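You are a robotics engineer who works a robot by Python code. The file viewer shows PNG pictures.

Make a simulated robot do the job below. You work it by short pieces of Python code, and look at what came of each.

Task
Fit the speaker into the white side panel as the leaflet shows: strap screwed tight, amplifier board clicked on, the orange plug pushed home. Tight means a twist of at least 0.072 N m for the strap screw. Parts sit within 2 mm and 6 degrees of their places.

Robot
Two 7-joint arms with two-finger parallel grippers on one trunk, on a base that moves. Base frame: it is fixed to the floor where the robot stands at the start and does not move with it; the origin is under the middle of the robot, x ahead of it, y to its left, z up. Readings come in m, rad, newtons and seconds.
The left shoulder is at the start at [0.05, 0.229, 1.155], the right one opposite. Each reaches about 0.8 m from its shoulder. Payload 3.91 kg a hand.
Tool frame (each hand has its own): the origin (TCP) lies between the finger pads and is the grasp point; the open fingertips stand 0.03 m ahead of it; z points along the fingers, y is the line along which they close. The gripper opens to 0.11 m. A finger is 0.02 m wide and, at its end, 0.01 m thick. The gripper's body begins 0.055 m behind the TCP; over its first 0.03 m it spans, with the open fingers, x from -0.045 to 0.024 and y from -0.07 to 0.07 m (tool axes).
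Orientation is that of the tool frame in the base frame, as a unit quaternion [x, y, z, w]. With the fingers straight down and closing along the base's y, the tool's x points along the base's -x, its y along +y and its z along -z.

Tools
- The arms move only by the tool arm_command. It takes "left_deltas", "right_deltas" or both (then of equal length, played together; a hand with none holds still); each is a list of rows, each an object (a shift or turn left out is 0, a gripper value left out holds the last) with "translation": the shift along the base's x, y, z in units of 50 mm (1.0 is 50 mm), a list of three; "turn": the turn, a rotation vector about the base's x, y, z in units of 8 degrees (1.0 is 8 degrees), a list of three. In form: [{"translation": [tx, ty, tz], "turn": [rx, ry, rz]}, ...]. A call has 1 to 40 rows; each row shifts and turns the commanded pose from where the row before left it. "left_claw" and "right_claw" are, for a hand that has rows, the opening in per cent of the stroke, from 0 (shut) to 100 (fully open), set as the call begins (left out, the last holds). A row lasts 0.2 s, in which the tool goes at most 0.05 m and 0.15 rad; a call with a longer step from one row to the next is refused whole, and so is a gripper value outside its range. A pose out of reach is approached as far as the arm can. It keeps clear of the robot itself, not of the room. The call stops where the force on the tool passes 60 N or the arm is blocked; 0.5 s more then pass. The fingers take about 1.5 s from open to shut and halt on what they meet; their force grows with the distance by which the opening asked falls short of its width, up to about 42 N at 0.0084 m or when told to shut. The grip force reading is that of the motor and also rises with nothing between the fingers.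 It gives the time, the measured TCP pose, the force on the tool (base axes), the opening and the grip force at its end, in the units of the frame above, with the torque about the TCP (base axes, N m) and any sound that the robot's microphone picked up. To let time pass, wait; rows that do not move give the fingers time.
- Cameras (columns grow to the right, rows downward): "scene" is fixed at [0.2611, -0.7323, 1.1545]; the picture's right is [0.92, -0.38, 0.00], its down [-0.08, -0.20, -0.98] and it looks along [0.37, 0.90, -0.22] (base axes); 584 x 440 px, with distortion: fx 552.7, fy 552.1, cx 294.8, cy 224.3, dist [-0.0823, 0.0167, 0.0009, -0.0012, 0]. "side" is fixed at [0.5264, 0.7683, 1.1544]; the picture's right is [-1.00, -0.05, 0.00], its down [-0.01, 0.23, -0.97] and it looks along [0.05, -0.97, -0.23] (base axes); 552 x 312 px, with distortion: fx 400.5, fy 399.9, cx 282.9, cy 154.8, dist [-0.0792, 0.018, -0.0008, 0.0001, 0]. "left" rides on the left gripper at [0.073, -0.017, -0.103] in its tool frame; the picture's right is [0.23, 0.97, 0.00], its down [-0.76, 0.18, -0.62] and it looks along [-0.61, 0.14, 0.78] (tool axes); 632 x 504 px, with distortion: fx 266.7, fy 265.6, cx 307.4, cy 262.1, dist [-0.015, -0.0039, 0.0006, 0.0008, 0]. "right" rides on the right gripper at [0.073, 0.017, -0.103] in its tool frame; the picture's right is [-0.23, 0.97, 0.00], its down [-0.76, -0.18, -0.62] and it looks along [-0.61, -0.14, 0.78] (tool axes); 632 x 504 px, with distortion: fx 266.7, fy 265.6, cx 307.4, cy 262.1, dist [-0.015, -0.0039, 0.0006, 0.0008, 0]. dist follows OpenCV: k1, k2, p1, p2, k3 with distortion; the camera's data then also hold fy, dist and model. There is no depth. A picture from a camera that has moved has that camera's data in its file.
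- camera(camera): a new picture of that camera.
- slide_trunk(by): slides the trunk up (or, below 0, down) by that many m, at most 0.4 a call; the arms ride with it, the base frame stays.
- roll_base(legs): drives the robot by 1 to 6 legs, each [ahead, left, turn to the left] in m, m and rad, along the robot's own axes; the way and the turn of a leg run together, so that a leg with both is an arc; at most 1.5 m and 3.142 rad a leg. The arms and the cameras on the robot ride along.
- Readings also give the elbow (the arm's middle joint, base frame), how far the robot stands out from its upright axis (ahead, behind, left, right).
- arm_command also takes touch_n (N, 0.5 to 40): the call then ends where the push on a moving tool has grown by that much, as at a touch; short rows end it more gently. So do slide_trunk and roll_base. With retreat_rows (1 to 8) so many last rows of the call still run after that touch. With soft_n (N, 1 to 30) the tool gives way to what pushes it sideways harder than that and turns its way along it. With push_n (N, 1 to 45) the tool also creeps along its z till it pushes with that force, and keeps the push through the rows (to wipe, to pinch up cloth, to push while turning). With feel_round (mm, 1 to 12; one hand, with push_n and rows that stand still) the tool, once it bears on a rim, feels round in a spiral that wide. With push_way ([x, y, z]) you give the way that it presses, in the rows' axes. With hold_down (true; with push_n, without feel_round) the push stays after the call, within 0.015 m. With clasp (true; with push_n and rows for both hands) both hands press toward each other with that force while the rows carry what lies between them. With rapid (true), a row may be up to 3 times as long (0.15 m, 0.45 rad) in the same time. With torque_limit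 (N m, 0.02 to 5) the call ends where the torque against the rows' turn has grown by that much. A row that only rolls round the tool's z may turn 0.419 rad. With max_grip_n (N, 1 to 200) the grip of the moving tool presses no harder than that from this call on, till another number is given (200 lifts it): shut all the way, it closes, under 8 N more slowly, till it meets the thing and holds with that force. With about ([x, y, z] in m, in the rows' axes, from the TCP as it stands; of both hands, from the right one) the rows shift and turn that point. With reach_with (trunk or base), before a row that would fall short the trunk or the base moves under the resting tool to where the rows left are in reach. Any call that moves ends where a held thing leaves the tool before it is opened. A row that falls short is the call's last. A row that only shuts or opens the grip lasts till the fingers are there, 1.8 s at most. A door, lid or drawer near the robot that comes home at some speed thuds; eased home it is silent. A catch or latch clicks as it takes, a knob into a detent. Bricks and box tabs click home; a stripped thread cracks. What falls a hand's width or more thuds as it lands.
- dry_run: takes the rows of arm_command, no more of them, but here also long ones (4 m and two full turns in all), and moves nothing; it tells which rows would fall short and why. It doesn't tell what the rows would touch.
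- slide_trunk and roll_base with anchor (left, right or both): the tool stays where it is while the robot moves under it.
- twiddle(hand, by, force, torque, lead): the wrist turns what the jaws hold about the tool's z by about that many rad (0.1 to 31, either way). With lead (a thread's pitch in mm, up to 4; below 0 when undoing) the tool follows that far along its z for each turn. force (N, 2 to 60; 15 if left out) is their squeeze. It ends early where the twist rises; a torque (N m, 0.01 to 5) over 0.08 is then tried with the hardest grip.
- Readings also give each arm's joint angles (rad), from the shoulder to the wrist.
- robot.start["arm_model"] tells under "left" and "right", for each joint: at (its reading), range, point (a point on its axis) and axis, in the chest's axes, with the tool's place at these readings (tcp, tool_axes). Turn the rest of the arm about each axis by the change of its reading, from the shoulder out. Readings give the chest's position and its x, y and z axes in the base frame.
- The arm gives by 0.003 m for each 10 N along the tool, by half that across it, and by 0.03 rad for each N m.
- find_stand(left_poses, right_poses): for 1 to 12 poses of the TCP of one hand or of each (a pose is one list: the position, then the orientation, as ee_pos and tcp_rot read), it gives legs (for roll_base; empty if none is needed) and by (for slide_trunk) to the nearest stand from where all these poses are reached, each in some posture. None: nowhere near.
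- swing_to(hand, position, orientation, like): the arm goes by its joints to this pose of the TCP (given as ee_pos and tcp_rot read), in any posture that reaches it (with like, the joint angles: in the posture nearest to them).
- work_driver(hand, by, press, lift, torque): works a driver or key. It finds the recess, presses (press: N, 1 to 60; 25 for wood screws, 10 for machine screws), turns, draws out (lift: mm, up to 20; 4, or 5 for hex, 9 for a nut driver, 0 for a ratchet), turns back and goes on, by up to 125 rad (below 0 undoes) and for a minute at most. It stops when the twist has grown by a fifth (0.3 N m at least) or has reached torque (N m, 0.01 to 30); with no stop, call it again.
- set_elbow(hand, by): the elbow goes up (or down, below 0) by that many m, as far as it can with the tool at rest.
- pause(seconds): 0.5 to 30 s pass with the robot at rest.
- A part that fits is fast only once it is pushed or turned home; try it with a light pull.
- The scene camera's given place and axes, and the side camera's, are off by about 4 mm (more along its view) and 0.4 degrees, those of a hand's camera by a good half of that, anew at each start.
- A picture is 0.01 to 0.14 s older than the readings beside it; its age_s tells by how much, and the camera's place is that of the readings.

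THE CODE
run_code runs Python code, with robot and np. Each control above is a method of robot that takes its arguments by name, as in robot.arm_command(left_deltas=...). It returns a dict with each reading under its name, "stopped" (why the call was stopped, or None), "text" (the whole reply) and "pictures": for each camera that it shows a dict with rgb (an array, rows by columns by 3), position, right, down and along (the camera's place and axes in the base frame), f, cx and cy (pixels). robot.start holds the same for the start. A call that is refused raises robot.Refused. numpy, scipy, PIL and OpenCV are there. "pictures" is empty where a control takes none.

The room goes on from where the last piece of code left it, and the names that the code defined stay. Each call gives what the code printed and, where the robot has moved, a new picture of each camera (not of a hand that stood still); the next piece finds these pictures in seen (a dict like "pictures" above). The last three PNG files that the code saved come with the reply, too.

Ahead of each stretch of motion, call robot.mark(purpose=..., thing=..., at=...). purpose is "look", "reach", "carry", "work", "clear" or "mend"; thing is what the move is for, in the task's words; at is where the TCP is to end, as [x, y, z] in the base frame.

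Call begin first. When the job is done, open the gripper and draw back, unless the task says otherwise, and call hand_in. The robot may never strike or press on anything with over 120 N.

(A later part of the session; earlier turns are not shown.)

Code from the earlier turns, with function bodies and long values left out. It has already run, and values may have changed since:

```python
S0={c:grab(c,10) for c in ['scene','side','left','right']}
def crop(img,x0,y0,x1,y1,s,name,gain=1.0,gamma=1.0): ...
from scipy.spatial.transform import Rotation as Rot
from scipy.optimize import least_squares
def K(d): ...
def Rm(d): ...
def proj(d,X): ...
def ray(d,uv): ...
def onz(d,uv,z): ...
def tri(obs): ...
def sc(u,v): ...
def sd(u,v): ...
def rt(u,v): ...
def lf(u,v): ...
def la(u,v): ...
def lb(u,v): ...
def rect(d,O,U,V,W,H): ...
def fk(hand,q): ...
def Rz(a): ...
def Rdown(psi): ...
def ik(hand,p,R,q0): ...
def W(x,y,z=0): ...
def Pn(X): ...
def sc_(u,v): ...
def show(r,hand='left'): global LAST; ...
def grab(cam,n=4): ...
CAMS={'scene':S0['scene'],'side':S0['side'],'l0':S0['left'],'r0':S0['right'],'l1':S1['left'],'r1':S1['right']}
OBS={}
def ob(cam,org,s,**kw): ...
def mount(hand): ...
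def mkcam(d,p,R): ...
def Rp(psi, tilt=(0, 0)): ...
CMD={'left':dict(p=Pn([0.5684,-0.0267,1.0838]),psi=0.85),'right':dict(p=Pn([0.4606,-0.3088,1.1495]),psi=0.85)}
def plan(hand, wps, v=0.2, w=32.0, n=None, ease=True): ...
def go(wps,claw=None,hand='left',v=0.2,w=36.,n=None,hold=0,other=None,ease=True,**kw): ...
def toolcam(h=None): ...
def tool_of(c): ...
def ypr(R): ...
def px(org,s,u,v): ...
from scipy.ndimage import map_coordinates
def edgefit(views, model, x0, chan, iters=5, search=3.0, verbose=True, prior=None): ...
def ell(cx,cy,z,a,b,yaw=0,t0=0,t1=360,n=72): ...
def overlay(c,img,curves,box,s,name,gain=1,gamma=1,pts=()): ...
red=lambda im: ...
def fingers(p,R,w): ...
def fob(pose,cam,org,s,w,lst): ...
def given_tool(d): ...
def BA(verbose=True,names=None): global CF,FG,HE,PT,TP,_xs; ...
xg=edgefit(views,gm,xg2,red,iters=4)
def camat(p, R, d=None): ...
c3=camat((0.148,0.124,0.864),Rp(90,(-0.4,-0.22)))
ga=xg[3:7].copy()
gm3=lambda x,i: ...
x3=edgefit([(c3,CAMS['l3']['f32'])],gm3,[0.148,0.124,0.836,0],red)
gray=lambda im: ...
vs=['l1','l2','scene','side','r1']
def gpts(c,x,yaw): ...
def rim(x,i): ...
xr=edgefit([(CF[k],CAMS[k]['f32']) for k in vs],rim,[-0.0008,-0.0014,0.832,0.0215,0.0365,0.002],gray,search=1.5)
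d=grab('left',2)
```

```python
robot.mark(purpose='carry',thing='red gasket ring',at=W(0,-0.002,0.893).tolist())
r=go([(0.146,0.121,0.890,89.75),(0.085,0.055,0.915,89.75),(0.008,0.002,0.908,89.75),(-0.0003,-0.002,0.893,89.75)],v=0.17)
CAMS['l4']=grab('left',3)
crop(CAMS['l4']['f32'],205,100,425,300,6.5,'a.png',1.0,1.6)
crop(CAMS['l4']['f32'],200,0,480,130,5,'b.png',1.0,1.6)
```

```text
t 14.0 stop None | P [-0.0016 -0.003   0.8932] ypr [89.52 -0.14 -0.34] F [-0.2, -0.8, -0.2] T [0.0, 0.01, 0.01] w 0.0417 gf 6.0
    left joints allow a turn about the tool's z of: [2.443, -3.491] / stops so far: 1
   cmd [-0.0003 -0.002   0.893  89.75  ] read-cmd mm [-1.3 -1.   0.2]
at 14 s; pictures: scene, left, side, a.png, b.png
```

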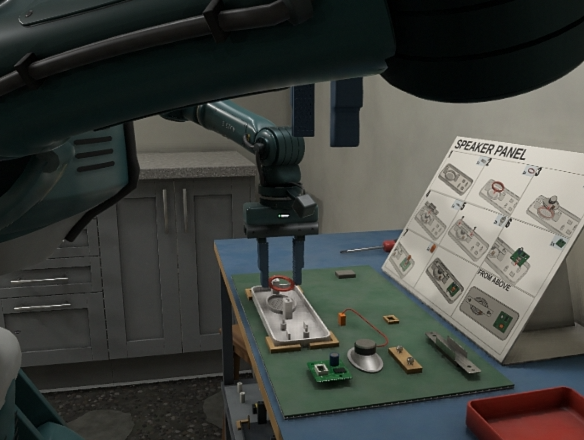

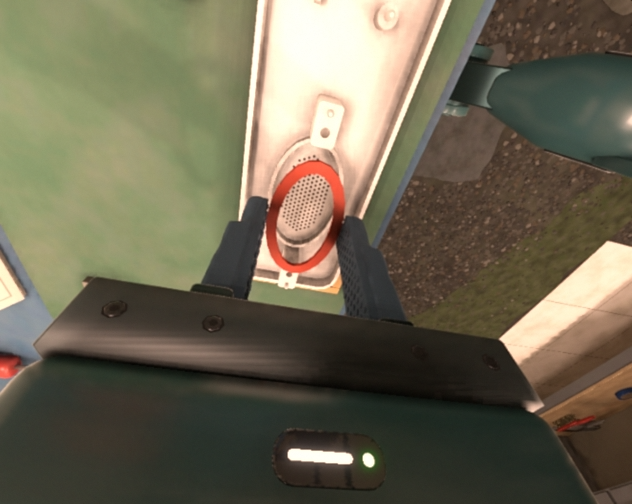

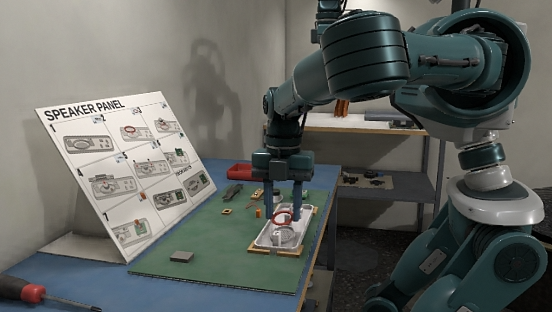

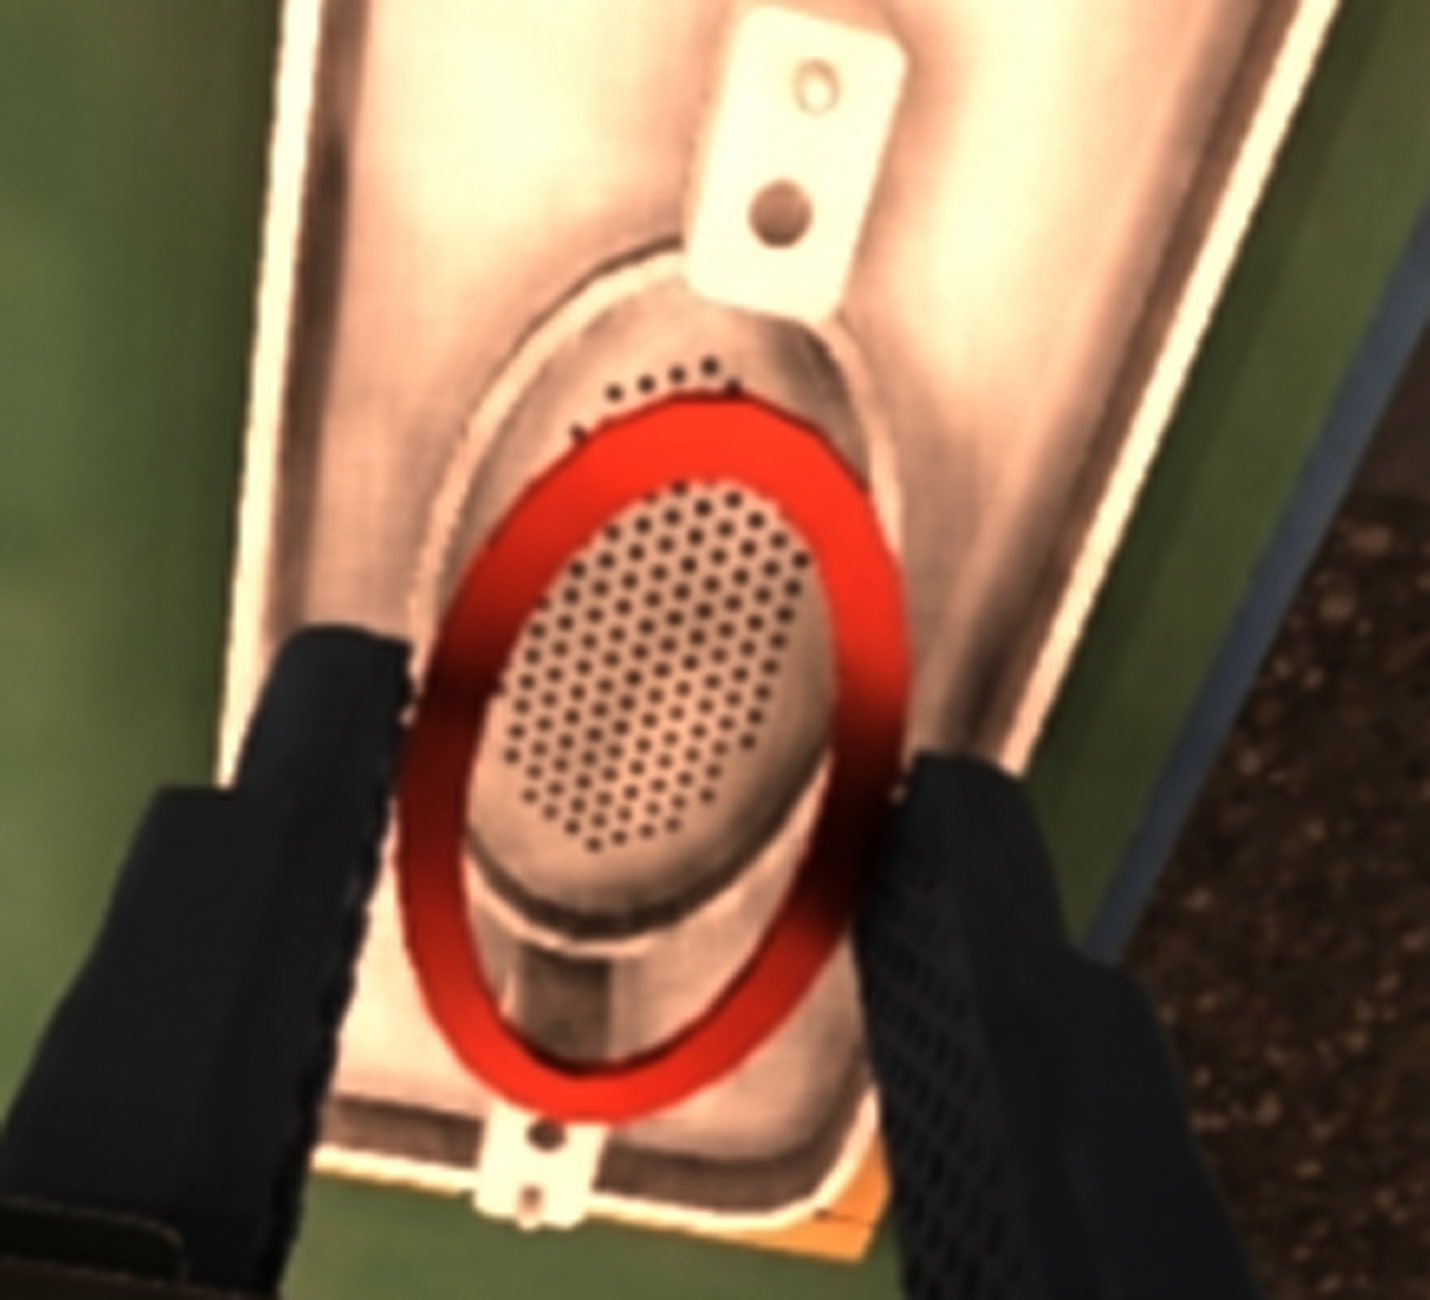

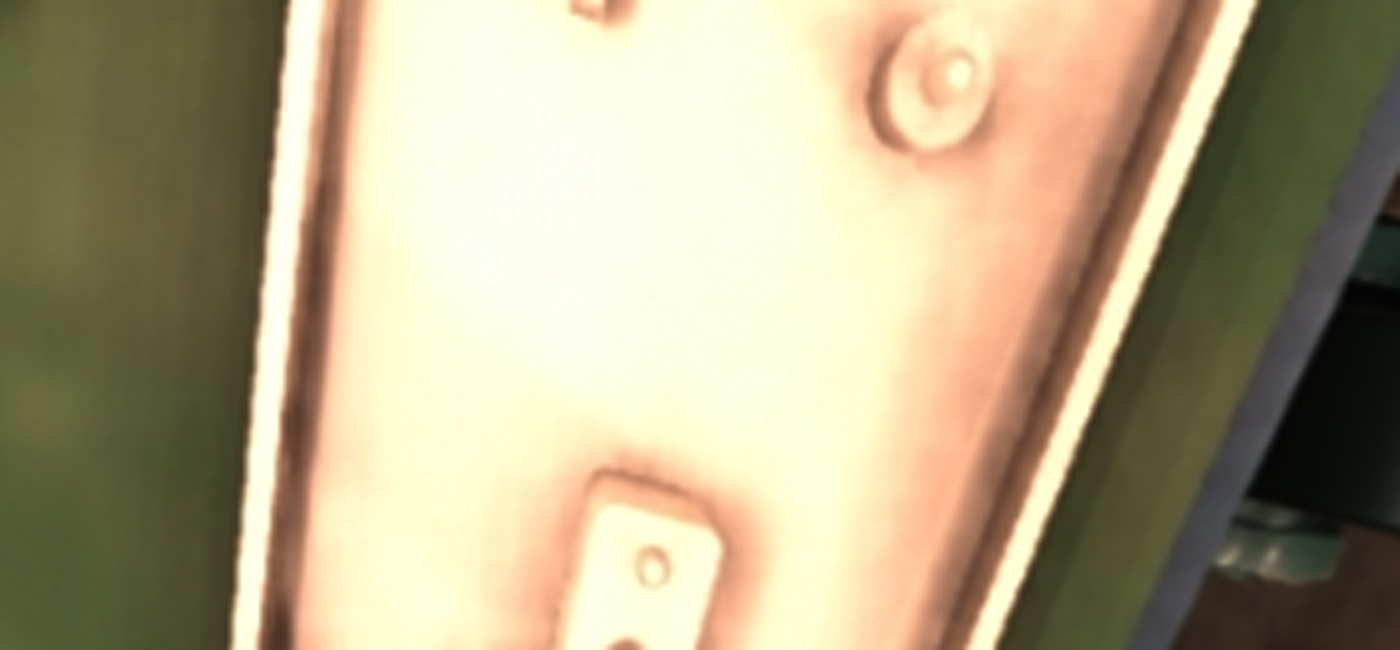

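```python
def blob(img,uv,r=4,dark=True,ch=None):
    g=img[...,1]*0.5+img[...,2]*0.5 if ch is None else ch(img); uv=np.array(uv,float)
    for it in range(4):
        ss=np.arange(-r,r+.01,0.25); xx,yy=np.meshgrid(ss,ss); m=xx**2+yy**2<=r*r
        v=map_coordinates(g,[uv[1]+yy,uv[0]+xx],order=1,mode='nearest'); v=v if dark else -v
        bg=np.median(v[m&(xx**2+yy**2>(r-1)**2)]); lo=np.percentile(v[m],8); th=(bg+lo)/2
        wgt=np.clip((th-v)/(0.25*(bg-lo))+0.5,0,1)*m
        uv=uv+np.array([(wgt*xx).sum(),(wgt*yy).sum()])/wgt.sum()
    return uv
ob('l4',(205,100),6.5,postR=(780,213),postL=(547,1135),nestNL=(861,1262),gh1=(594,845),gh4=(673,825))
ob('l2',(460,0),7,gh1=(881,577),gh4=(997,548))
for k,c,rr in (('postR','l4',7),('postL','l2',7),('postR','l1',4),('postL','l1',4),('gh1','l4',2),('gh4','l4',2),('gh1','l2',2.5),('gh4','l2',2.5)):
    n=blob(CAMS[c]['f32'],OBS[k][c],rr); print(k,c,n-OBS[k][c]); OBS[k][c]=tuple(n)
for c in ('scene','side'): OBS['postL'].pop(c,None)
fob('l4','l4',(205,100),6.5,0.0417,[(1,-1,410,647),(1,1,917,752)])
BA(names=['postL','postR','gh1','gh4','nestNL'])
xr=edgefit([(CF[k],CAMS[k]['f32']) for k in ['l1','l2','l4']],rim,xr,gray,search=1.5)
gmt=lambda x,i:[(lambda e,sg:((e[0]-x[:3])@Rot.from_rotvec([x[4],0,0]).as_matrix().T+x[:3],e[1],sg))(ell(x[0],x[1],x[2],a,b,x[3]),sg) for a,b,sg in((ga[0],ga[1],-1),(ga[2],ga[3],1))]
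redness=lambda im: im[...,0]-im[...,1]
p4=Pn(TP['l4'][0])
for ch in (redness,lambda im:-im[...,1]):
    x4=edgefit([(CF['l4'],CAMS['l4']['f32'])],gmt,[p4[0],p4[1],p4[2]-0.027,0,0],ch)
    print('gasket rel TCP',(x4[:3]-p4)*1e3)
overlay(CF['l4'],CAMS['l4']['f32'],gmt(x4,0)+rim(xr,0),(255,125,360,285),8,'a.png',1.2,1.2)
```

```text
postR l4 [-0.0069  0.4346]
postL l2 [-0.186   0.1501]
postR l1 [0.0746 0.007 ]
postL l1 [-0.1569  0.0286]
gh1 l4 [-0.0437 -0.1285]
gh4 l4 [ 0.0138 -0.0595]
gh1 l2 [ 0.1476 -0.3024]
gh4 l2 [-0.0731 -0.0575]
HE left [ 1.7409 -1.4985 -0.3611  1.5312 -1.9875  0.5438] +- [0.2968 0.6234 0.7767 2.0482 1.6876 1.6294] finger [-0.3804  0.8959 -0.5313] [0.1313 0.14   0.8788]
finger res [[-0.2, 0.3], [0.8, 0.4], [0.1, -0.3], [0.1, 0.0], [0.0, 0.1], [0.5, -0.3], [-0.0, -0.0], [0.1, -0.0], [0.2, -0.1], [-0.2, -0.7], [0.1, 0.7], [-1.0, -0.5], [-0.3, 0.1], [0.0, -0.2], [0.0, 0.4], [-0.6, 0.1], [0.3, -0.3], [0.2, 0.0]]
l0 [-0.1897  0.0698  1.0838] [ 9.5763 -0.0489 -0.0445] -read [ 0.3693 -0.3078  0.1778] -cam [ 0.1267 -0.4397 -0.1804]
l1 [ 0.0188 -0.0784  1.0839] [ 0.9606 -0.0114 -0.1307] -read [-0.1105 -0.3963 -0.1801] -cam [0.4048 0.8399 1.4005]
l2 [0.1487 0.1277 0.9151] [90.255  -0.3513 -0.2174] -read [ 1.2442 -0.01   -1.1661] -cam [-0.9668 -0.3517  0.859 ]
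l3 [0.1492 0.1239 0.8645] [89.8121 -0.217  -0.3021] -read [-0.9217 -0.6483 -1.2111] -cam [-0.1372  0.7223  0.1703]
l4 [-0.0007 -0.0026  0.8928] [89.6573 -0.219  -0.167 ] -read [ 0.9345  0.379  -0.414 ] -cam [-1.0991  0.2834  0.8399]
postL [-0.0002  0.0453  0.8551] l0(0.1,-0.2) l1(0.1,0.1) l2(-0.0,-0.1) l4(-0.0,0.1)
postR [-0.0004 -0.049   0.8558] scene(-0.3,-0.1) side(-0.0,-0.3) r0(-0.2,-0.3) l1(-0.0,0.1) r1(0.0,-0.4) l4(-0.1,-0.0)
nestNL [-0.0477  0.0789  0.8312] scene(-0.4,0.2) side(-0.1,-0.0) r0(-0.1,0.0) l0(-0.2,0.8) l1(0.3,-0.1) l2(-0.0,-0.0) l4(0.1,-0.2)
gh1 [-0.0003  0.0254  0.8272] l4(0.0,0.1) l2(-0.0,-0.1)
gh4 [-0.0085  0.021   0.8271] l4(0.1,0.1) l2(-0.0,-0.1)
fit [ -0.2877  -1.7848 832.99    21.3751  36.3621   2.4725] n 297 mad 0.106
fit [ -0.3907  -2.3436 865.445  -10.4973  19.7335] n 141 mad 0.204
gasket rel TCP [  0.3003   0.287  -27.341 ]
fit [ -0.4882  -2.3252 864.8419  -9.5754  30.8516] n 135 mad 0.212
gasket rel TCP [  0.2028   0.3054 -27.9441]
at 14 s; pictures: a.png
```

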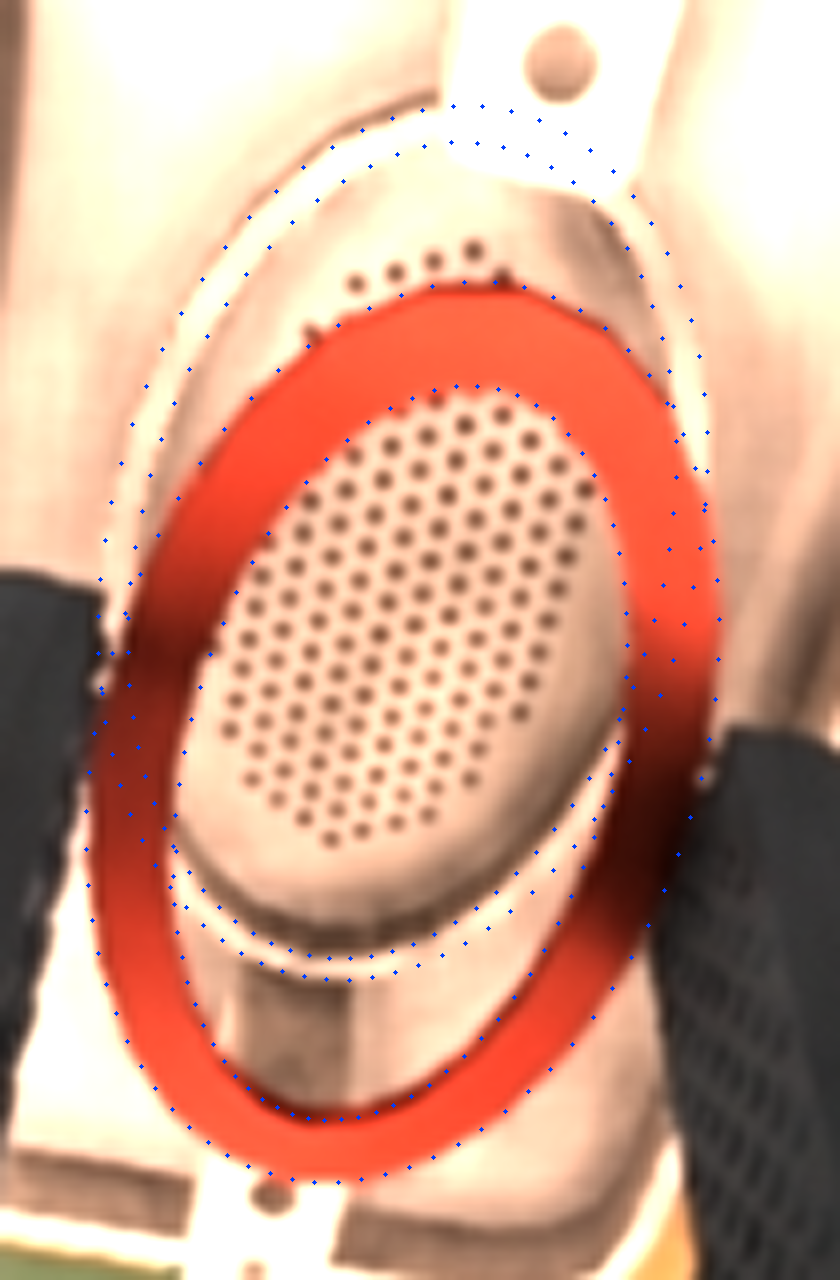

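```python
robot.mark(purpose='carry',thing='red gasket ring',at=W(-0.0002,-0.0015,0.8637).tolist())
r=go([(-0.0002,-0.0015,0.8637,90.15)],v=0.05)
CAMS['l5']=grab('left',3)
crop(CAMS['l5']['f32'],205,100,425,310,6.5,'a.png',1.0,1.3)
```

```text
t 15.2 stop None | P [ 0.0003 -0.0007  0.8644] ypr [90.26 -0.15 -0.18] F [-0.6, 0.2, 1.2] T [-0.04, 0.01, 0.0] w 0.0417 gf 5.6
    left joints allow a turn about the tool's z of: [2.443, -3.491] / stops so far: 1
   cmd [-0.0002 -0.0015  0.8637 90.15  ] read-cmd mm [0.5 0.8 0.7]
at 15 s; pictures: scene, left, side, a.png
```

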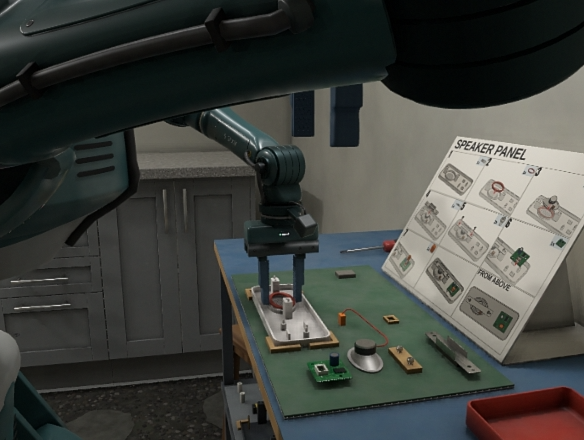

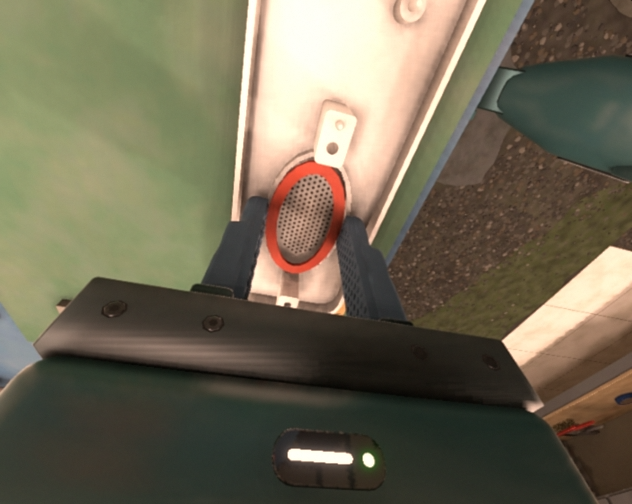

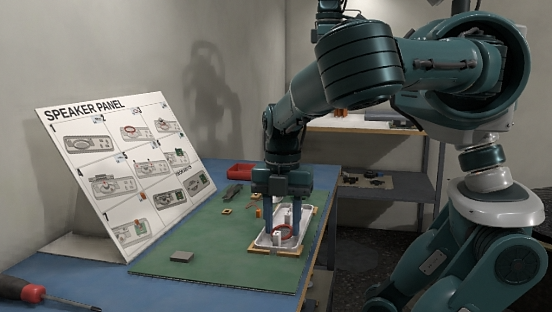

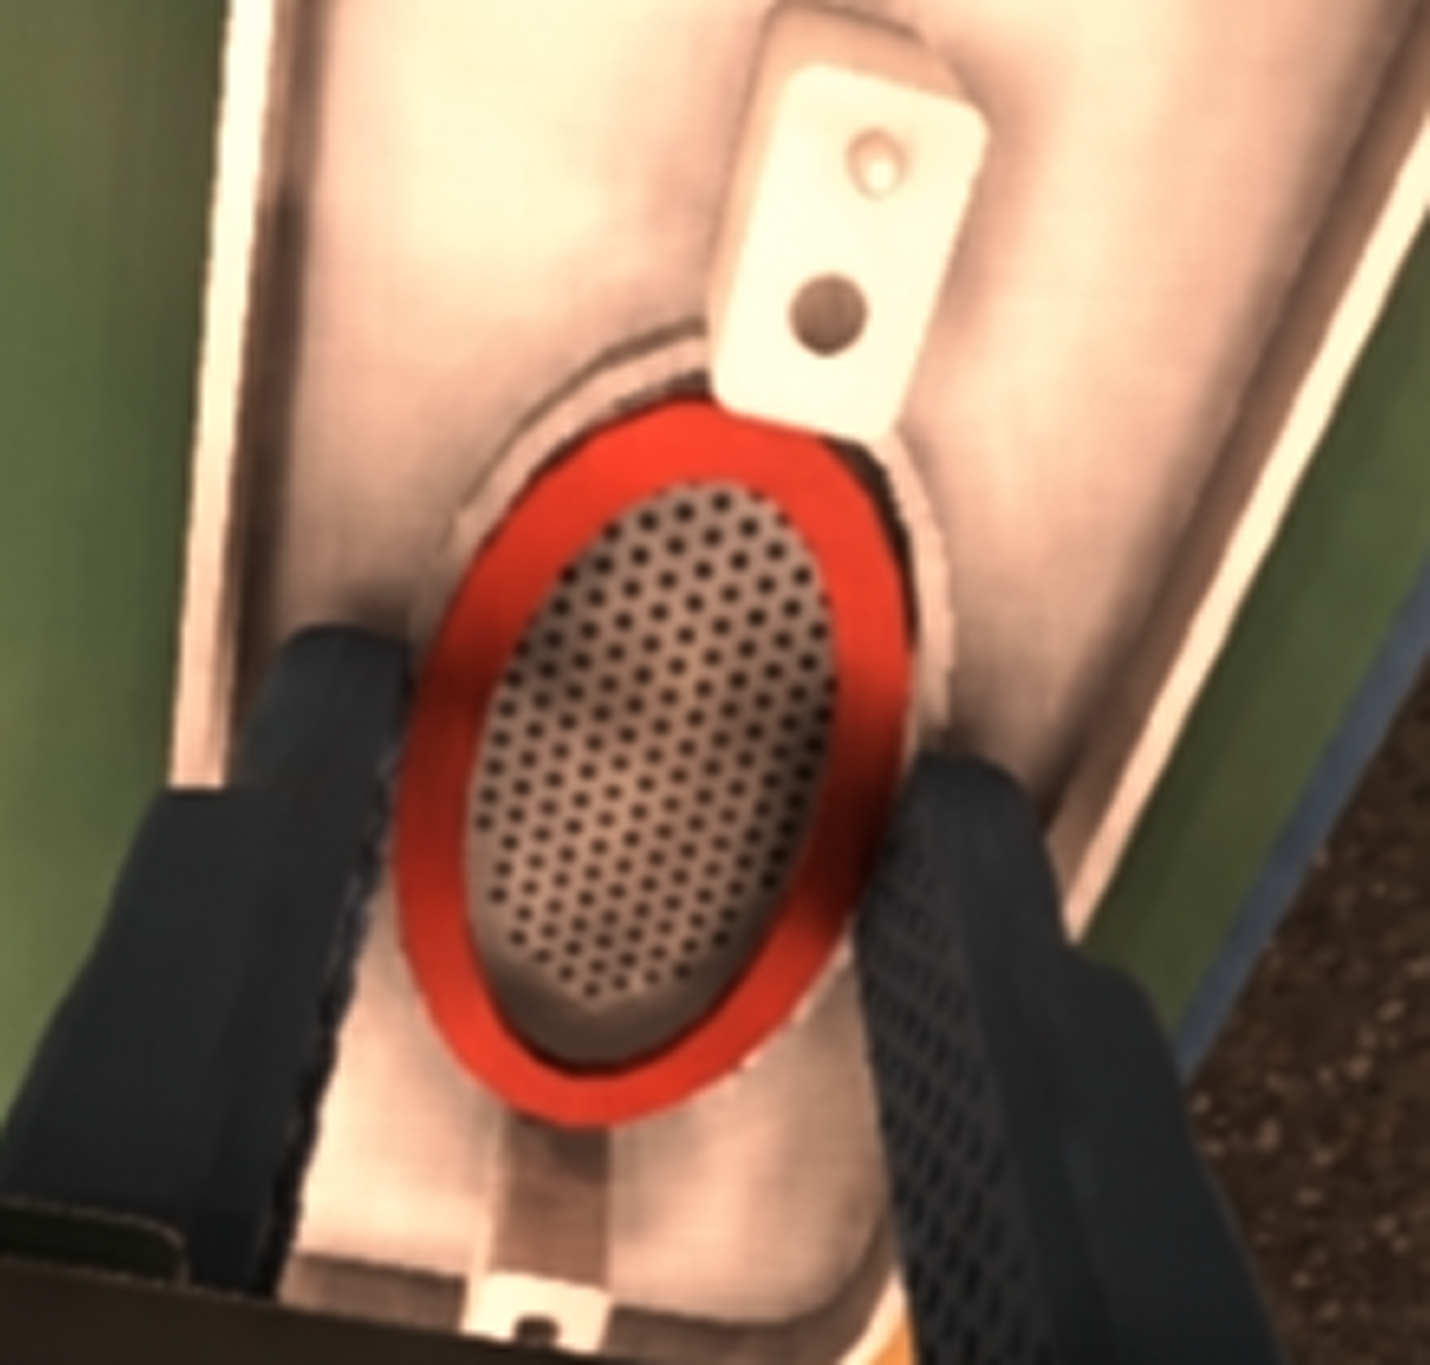

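```python
ob('l5',(205,100),6.5,postR=(828,314),gh1=(591,989),gh4=(681,971),gh5=(649,521),gh8=(722,501),pinR=(877,173))
ob('l4',(205,100),6.5,gh5=(615,391),gh8=(710,366),pinR=(819,95))
del OBS['gh5'],OBS['gh8']
for k,c,rr in (('postR','l5',8),('gh1','l5',2),('gh4','l5',2)):
    n=blob(CAMS[c]['f32'],OBS[k][c],rr); print(k,c,n-OBS[k][c]); OBS[k][c]=tuple(n)
BA(names=['postL','postR','gh1','gh4','pinR'])
xr=edgefit([(CF[k],CAMS[k]['f32']) for k in ['l1','l2','l4']],rim,xr,gray,search=1.5)
p5=Pn(TP['l5'][0])
x5=edgefit([(CF['l5'],CAMS['l5']['f32'])],gmt,[p5[0],p5[1],p5[2]-0.027,0,0],redness)
print('gasket rel TCP',(x5[:3]-p5)*1e3)
overlay(CF['l5'],CAMS['l5']['f32'],rim(xr,0),(255,135,365,285),8,'a.png',1.2,1.2)
```

```text
postR l5 [0.032  0.2481]
gh1 l5 [0.0086 0.0762]
gh4 l5 [0.4419 0.1234]
HE left [ 1.7065 -1.5537 -0.3673  1.8655 -2.1575  0.0967] +- [0.2946 0.619  0.7732 1.9708 1.6768 1.5888] finger [-0.37    0.8921 -0.5384] [0.1308 0.1377 0.8782]
finger res [[-0.2, 0.4], [0.8, 0.4], [0.1, -0.3], [0.1, 0.0], [0.0, 0.1], [0.4, -0.3], [-0.0, 0.0], [0.1, -0.0], [0.2, -0.1], [-0.2, -0.7], [0.1, 0.8], [-1.0, -0.5], [-0.3, 0.1], [0.0, -0.2], [0.0, 0.4], [-0.6, 0.1], [0.3, -0.3], [0.2, 0.0]]
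l0 [-0.1897  0.0698  1.0838] [ 9.5839 -0.0455 -0.049 ] -read [ 0.4067 -0.2526  0.1975] -cam [ 0.1641 -0.3844 -0.1607]
l1 [ 0.0188 -0.0783  1.0839] [ 0.9658 -0.0075 -0.1266] -read [-0.138  -0.2985 -0.1723] -cam [0.3773 0.9376 1.4083]
l2 [0.1487 0.1278 0.9152] [90.2449 -0.3505 -0.2177] -read [ 1.2151  0.0921 -1.0998] -cam [-0.9958 -0.2496  0.9253]
l3 [0.1491 0.124  0.8646] [89.8034 -0.2124 -0.3016] -read [-0.9743 -0.532  -1.1329] -cam [-0.1897  0.8387  0.2485]
l4 [-0.0007 -0.0023  0.8927] [89.6885 -0.2098 -0.1733] -read [ 0.9425  0.7129 -0.4511] -cam [-1.0911  0.6173  0.8028]
l5 [ 0.0002 -0.0011  0.8636] [90.2399 -0.1103 -0.2059] -read [-0.1348 -0.4707 -0.8002] -cam [ 0.2793 -0.9381  0.558 ]
postL [-0.0002  0.0455  0.8553] l0(0.1,-0.2) l1(0.1,0.1) l2(-0.0,-0.1) l4(0.0,0.1)
postR [-0.0004 -0.0488  0.8558] scene(-0.3,-0.0) side(-0.0,-0.3) r0(-0.2,-0.3) l1(0.0,0.1) r1(0.0,-0.4) l4(-0.1,-0.1) l5(-0.0,0.1)
gh1 [-0.0003  0.0256  0.8273] l4(0.1,0.0) l2(-0.1,-0.1) l5(0.0,0.1)
gh4 [-0.0086  0.0212  0.8273] l4(0.2,0.2) l2(0.0,0.0) l5(-0.2,-0.1)
pinR [-0.0013 -0.0566  0.853 ] l5(0.1,-0.1) l4(-0.1,0.1)
fit [ -0.2972  -1.5623 833.1985  21.3606  36.322    2.4714] n 297 mad 0.102
fit [  0.3049  -0.6051 835.916   -3.1424  24.6053] n 141 mad 0.107
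gasket rel TCP [  0.127    0.523  -27.6839]
at 15 s; pictures: a.png
```

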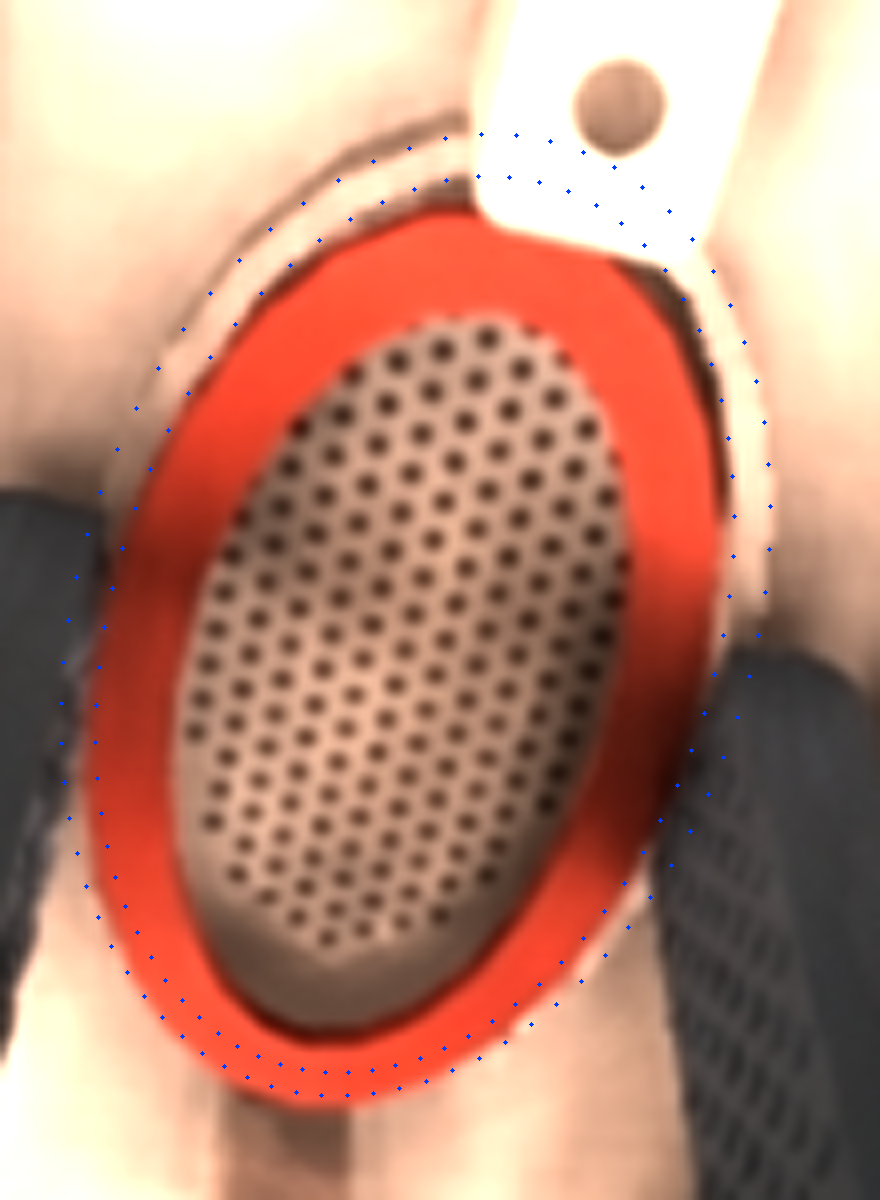

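```python
def locate(d,obs,verbose=True):
    # pose of the left tool from known points (PT) seen in picture d; obs: name->uv
    t=toolcam(); g=given_tool(d); names=list(obs); X=np.array([PT[k] for k in names]); uv=np.array([obs[k] for k in names])
    def mk(x):
        pt=g[0]+x[:3]; Rt=Rot.from_rotvec(x[3:]).as_matrix()@g[1]
        return mkcam(d,pt+Rt@t['position'],Rm(t)@Rt.T),pt,Rt
    def f(x):
        c,pt,_=mk(x); return np.r_[((proj(c,X)-uv)/0.2).ravel(),x[:3]/.0008,(pt-d['tcp'])/.0008,x[3:]/.0012]
    s=least_squares(f,np.zeros(6),loss='soft_l1',f_scale=2,x_scale=1e-3); c,pt,Rt=mk(s.x)
    if verbose: print('tool',Pn(pt),ypr(Rt),'res',np.round(proj(c,X)-uv,1).tolist())
    return c,Pn(pt),Rt
r=go([(-0.0008,-0.0024,0.8630,90.15)],n=1,hold=1)
d=grab('left',3)
o={k:blob(d['f32'],OBS[k]['l5'],rr) for k,rr in (('postR',9),('gh1',2.2),('gh4',2.2))}
print({k:o[k]-OBS[k]['l5'] for k in o})
c6,p6,R6=locate(d,o)
x6=edgefit([(c6,d['f32'])],gmt,[p6[0],p6[1],p6[2]-0.027,0,0],redness)
overlay(c6,d['f32'],rim(xr,0),(255,135,365,285),8,'a.png',1.2,1.2)
```

```text
t 15.7 stop None | P [ 0.0004 -0.0005  0.8643] ypr [90.26 -0.15 -0.18] F [-0.2, -0.1, 3.5] T [-0.02, 0.08, 0.0] w 0.0417 gf 6.0
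    left joints allow a turn about the tool's z of: [2.443, -3.491] / stops so far: 1
   cmd [-0.0008 -0.0024  0.863  90.15  ] read-cmd mm [1.2 1.9 1.3]
{'postR': array([ 0.2277, -0.3131]), 'gh1': array([ 0.0044, -0.079 ]), 'gh4': array([0.2536, 0.007 ])}
tool [ 0.0002 -0.0009  0.8634] [90.2737 -0.0831 -0.1616] res [[0.1, 0.0], [0.1, 0.1], [-0.3, -0.2]]
fit [  0.3358  -0.3876 835.7096  -2.4011  24.355 ] n 142 mad 0.104
at 16 s; pictures: scene, side, a.png
```

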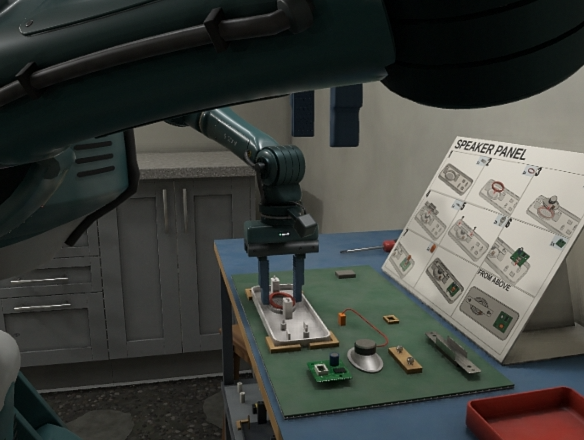

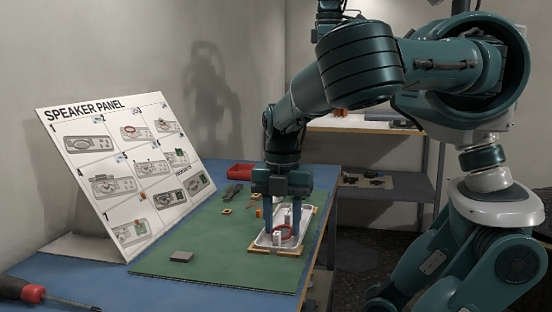

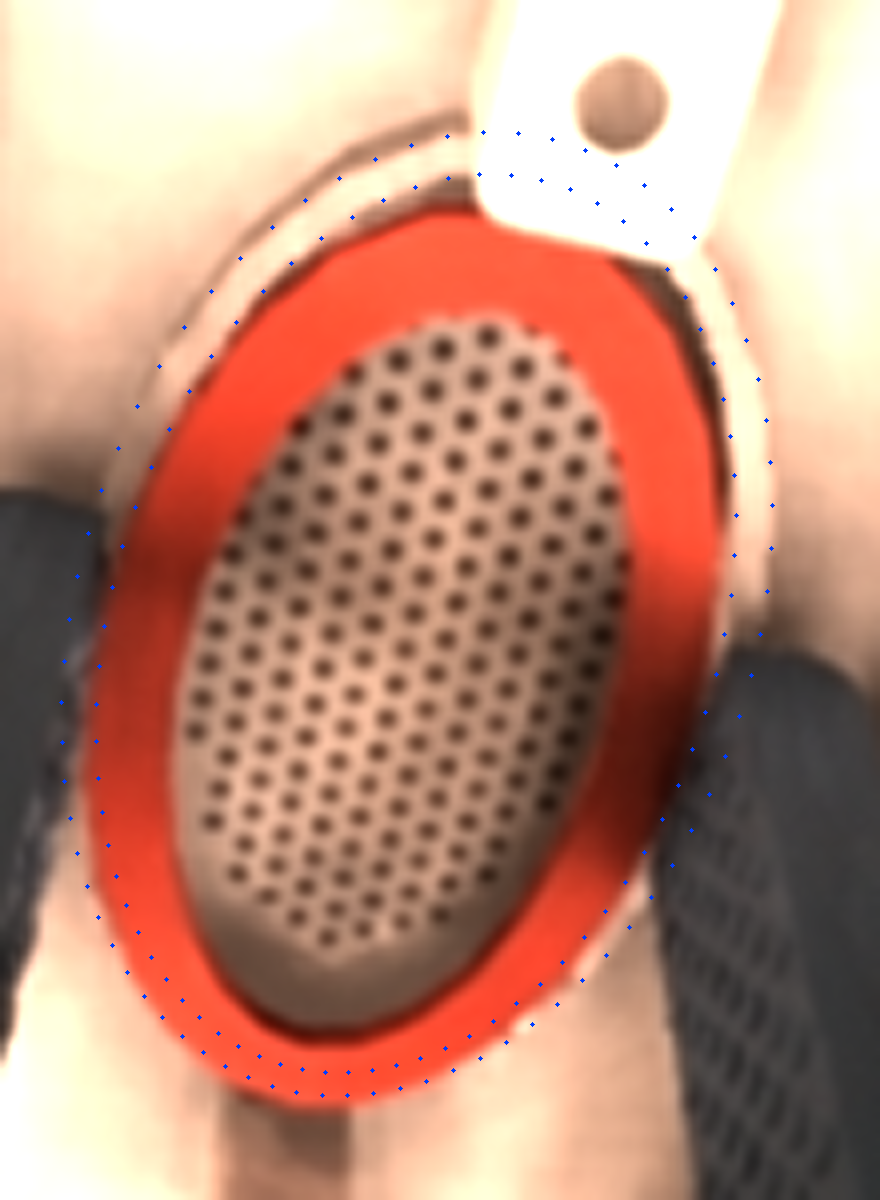

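```python
r=go([(-0.0008,-0.0025,0.8641,90.15)],n=1,hold=1)
d=grab('left',3)
o={k:blob(d['f32'],OBS[k]['l5']+np.array([-1,1.]),rr) for k,rr in (('postR',10),('gh1',2.4),('gh4',2.4))}
print({k:o[k]-OBS[k]['l5'] for k in o})
c6,p6,R6=locate(d,o)
x6=edgefit([(c6,d['f32'])],gmt,[p6[0],p6[1],p6[2]-0.027,0,0],redness)
overlay(c6,d['f32'],rim(xr,0),(255,135,365,285),8,'a.png',1.2,1.2)
```

```text
t 16.3 stop None | P [-0.0017 -0.0012  0.8647] ypr [90.26 -0.15 -0.18] F [-0.5, -0.1, 0.3] T [-0.02, 0.07, 0.01] w 0.0417 gf 5.6
    left joints allow a turn about the tool's z of: [2.443, -3.491] / stops so far: 1
   cmd [-0.0008 -0.0025  0.8641 90.15  ] read-cmd mm [-0.9  1.3  0.6]
{'postR': array([-3.2611,  0.9335]), 'gh1': array([-2.9826,  1.7291]), 'gh4': array([1.5895, 1.2839])}
tool [-0.0011 -0.0014  0.8622] [90.1896 -0.0455 -0.1069] res [[0.0, 0.1], [0.8, -0.2], [-3.9, -0.0]]
fit [ -0.9825  -0.8809 834.4363  -2.3844  23.0857] n 139 mad 0.108
at 16 s; pictures: scene, side, a.png
```

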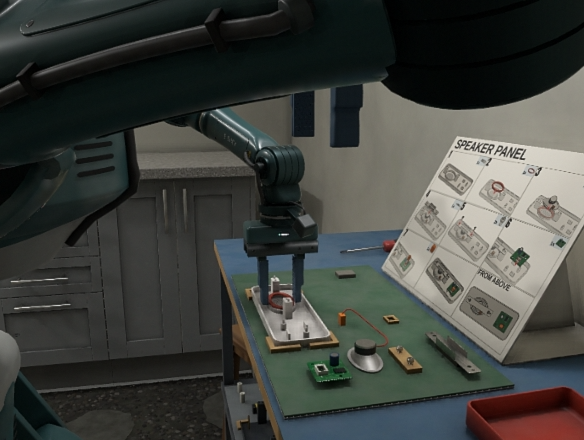

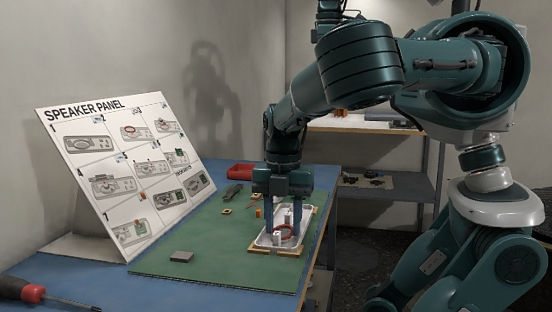

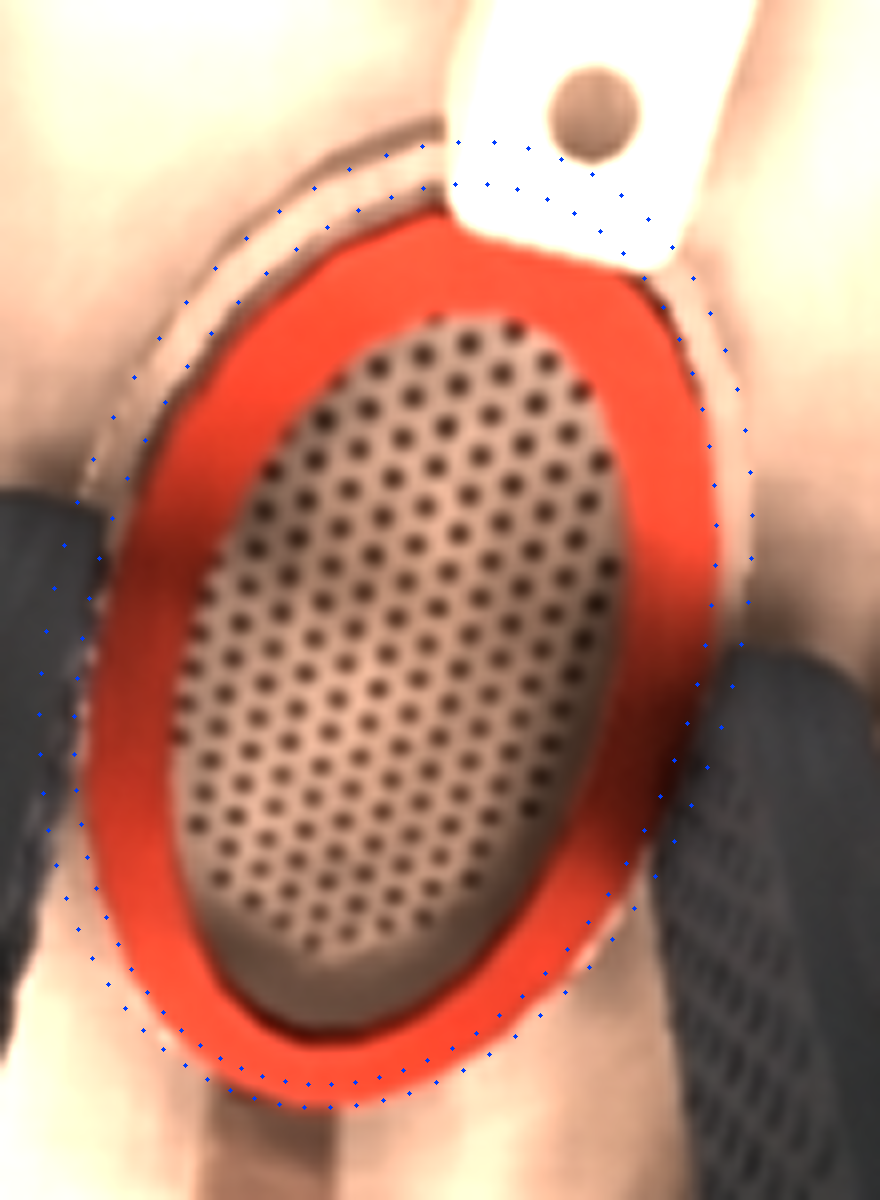

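```python
from scipy.ndimage import gaussian_filter, minimum_filter
def holes(d,c,lim=(0.0145,0.029)):
    g=d['f32'].mean(2); L=gaussian_filter(g,0.8)-gaussian_filter(g,2.2)
    ys,xs=np.nonzero((L==minimum_filter(L,3))&(L<-6)); out=[]
    for y,x in zip(ys,xs):
        if not(3<y<500 and 3<x<628): continue
        q=Pn(onz(c,(x,y),PT['gh1'][2]))
        if (q[0]/lim[0])**2+((q[1]+0.0016)/lim[1])**2>1: continue
        dx=(L[y,x-1]-L[y,x+1])/2/(L[y,x-1]+L[y,x+1]-2*L[y,x]); dy=(L[y-1,x]-L[y+1,x])/2/(L[y-1,x]+L[y+1,x]-2*L[y,x])
        out.append((x+dx,y+dy))
    return np.array(out)
H5=holes(CAMS['l5'],CF['l5'],(0.012,0.026)); G5=onz(CF['l5'],H5,PT['gh1'][2])
print(len(H5))
H6=holes(d,c6,(0.012,0.026)); pr=proj(c6,G5); D=np.linalg.norm(pr[:,None]-H6[None],axis=2)
o={'postR':o['postR']}
for i in np.nonzero(D.min(1)<1.8)[0][::6]:
    PT['tmp%d'%i]=G5[i]; o['tmp%d'%i]=H6[D[i].argmin()]
c6,p6,R6=locate(d,o)
x6=edgefit([(c6,d['f32'])],gmt,[p6[0],p6[1],p6[2]-0.027,0,0],redness); print(xr*1e3)
```

```text
121
tool [-0.0009 -0.0018  0.8637] [90.2242 -0.0358 -0.1275] res [[-0.0, -0.0], [-0.1, 0.0], [-0.0, 0.0], [-0.0, 0.1], [0.0, 0.0], [-0.0, 0.0], [-0.0, -0.0], [0.0, 0.0], [0.2, -0.0], [0.1, -0.0], [-0.0, 0.1], [-0.0, -0.1], [-0.1, 0.0], [-0.1, 0.0], [0.1, -0.0], [0.1, -0.0], [-0.1, 0.0], [-0.0, 0.1], [-0.1, 0.0], [-0.0, 0.0], [0.1, -0.1], [0.2, -0.2]]
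fit [ -0.8241  -1.2311 835.9995  -1.2732  23.2415] n 139 mad 0.109
[ -0.2972  -1.5623 833.1985  21.3606  36.322    2.4714]
at 16 s; pictures: none, as the robot has not moved
```

```python
r=go([(-0.0003,-0.0028,0.8640,90.15)],n=1)
d=grab('left',2)
def locate_grid(d,cguess,extra={},lim=(0.012,0.026)):
    o={'postR':blob(d['f32'],proj(cguess,PT['postR'])[0],10)}; o.update(extra)
    sh=o['postR']-proj(cguess,PT['postR'])[0]
    H=holes(d,cguess,lim); pr=proj(cguess,G5)+0.7*sh; D=np.linalg.norm(pr[:,None]-H[None],axis=2)
    for i in np.nonzero(D.min(1)<1.8)[0][::10]:
        PT['tmp%d'%i]=G5[i]; o['tmp%d'%i]=H[D[i].argmin()]
    return locate(d,o)
c6,p6,R6=locate_grid(d,c6)
x6=edgefit([(c6,d['f32'])],gmt,[p6[0],p6[1],p6[2]-0.027,0,0],redness)
off=x6[:2]-xr[:2]; print('offset mm',off*1e3)
if np.abs(off).max()<0.00055:
    robot.mark(purpose='clear',thing='red gasket ring',at=W(*CMD['left']['p']).tolist())
    r=robot.arm_command(left_deltas=[{}],left_claw=44); show(r)
    d=grab('left',2)
overlay(c6,d['f32'],rim(xr,0),(255,135,365,285),8,'a.png',1.2,1.2)
```

```text
t 16.6 stop None | P [-0.0014 -0.0009  0.8647] ypr [90.26 -0.15 -0.18] F [0.2, -0.7, -0.7] T [-0.03, -0.03, 0.0] w 0.0417 gf 6.0
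    left joints allow a turn about the tool's z of: [2.443, -3.491] / stops so far: 1
   cmd [-0.0003 -0.0028  0.864  90.15  ] read-cmd mm [-1.1  1.9  0.7]
tool [-0.0005 -0.0015  0.8637] [90.2346 -0.05   -0.1155] res [[0.0, 0.0], [-0.1, -0.0], [-0.1, 0.0], [-0.1, -0.0], [-0.1, 0.0], [0.1, 0.1], [0.0, -0.0], [-0.0, -0.1], [0.0, -0.0], [0.1, -0.0], [-0.1, 0.1], [0.0, -0.0], [0.1, -0.1]]
fit [ -0.3819  -0.9441 836.0014  -1.7627  23.174 ] n 140 mad 0.103
offset mm [-0.0848  0.6182]
at 17 s; pictures: scene, side, a.png
```

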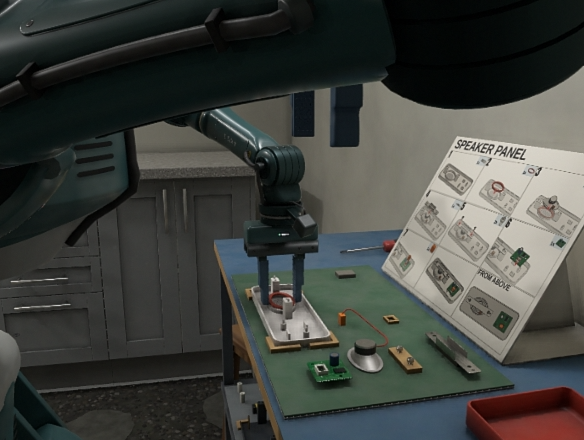

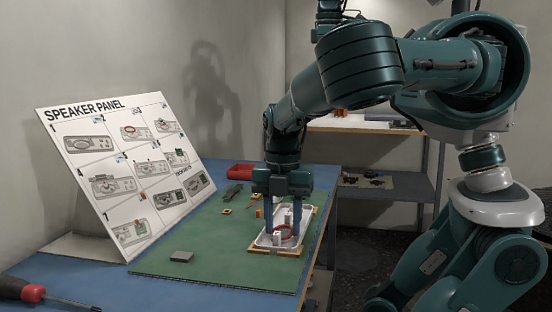

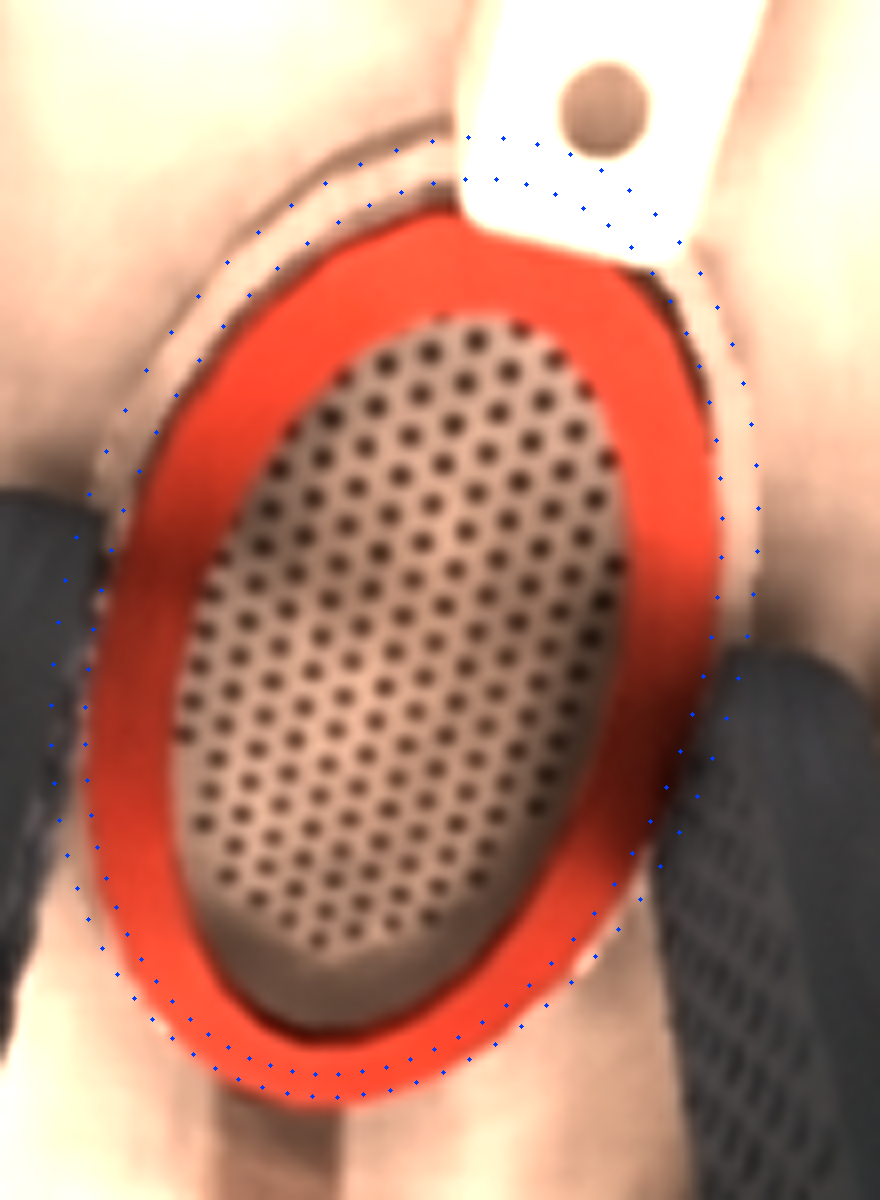

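```python
r=go([(-0.0003,-0.0036,0.8640,90.15)],n=1)
d=grab('left',2)
c6,p6,R6=locate_grid(d,c6)
x6=edgefit([(c6,d['f32'])],gmt,[p6[0],p6[1],p6[2]-0.027,0,0],redness)
off=x6[:2]-xr[:2]; print('offset mm',off*1e3)
if np.abs(off).max()<0.00055:
    robot.mark(purpose='clear',thing='red gasket ring',at=W(*CMD['left']['p']).tolist())
    r=robot.arm_command(left_deltas=[{}],left_claw=44); show(r)
    d=grab('left',2)
overlay(c6,d['f32'],rim(xr,0),(255,135,365,285),8,'a.png',1.2,1.2)
```

```text
t 17.0 stop None | P [ 0.0011 -0.0024  0.8634] ypr [90.26 -0.15 -0.18] F [0.2, 0.6, 0.3] T [0.01, 0.0, 0.0] w 0.0417 gf 5.6
    left joints allow a turn about the tool's z of: [2.443, -3.491] / stops so far: 1
   cmd [-0.0003 -0.0036  0.864  90.15  ] read-cmd mm [ 1.4  1.2 -0.6]
tool [ 0.0003 -0.0026  0.8637] [90.217  -0.2244 -0.147 ] res [[-0.1, -0.0], [-0.0, -0.1], [-0.1, -0.0], [0.0, 0.0], [-0.0, -0.0], [-0.0, 0.1], [0.1, 0.0], [0.0, -0.1], [0.1, 0.1], [0.0, -0.1], [0.0, 0.0], [0.0, -0.0], [0.1, 0.2]]
fit [  0.4343  -2.0169 835.9105  -3.5729  23.2242] n 139 mad 0.104
offset mm [ 0.7315 -0.4546]
at 17 s; pictures: scene, side, a.png
```

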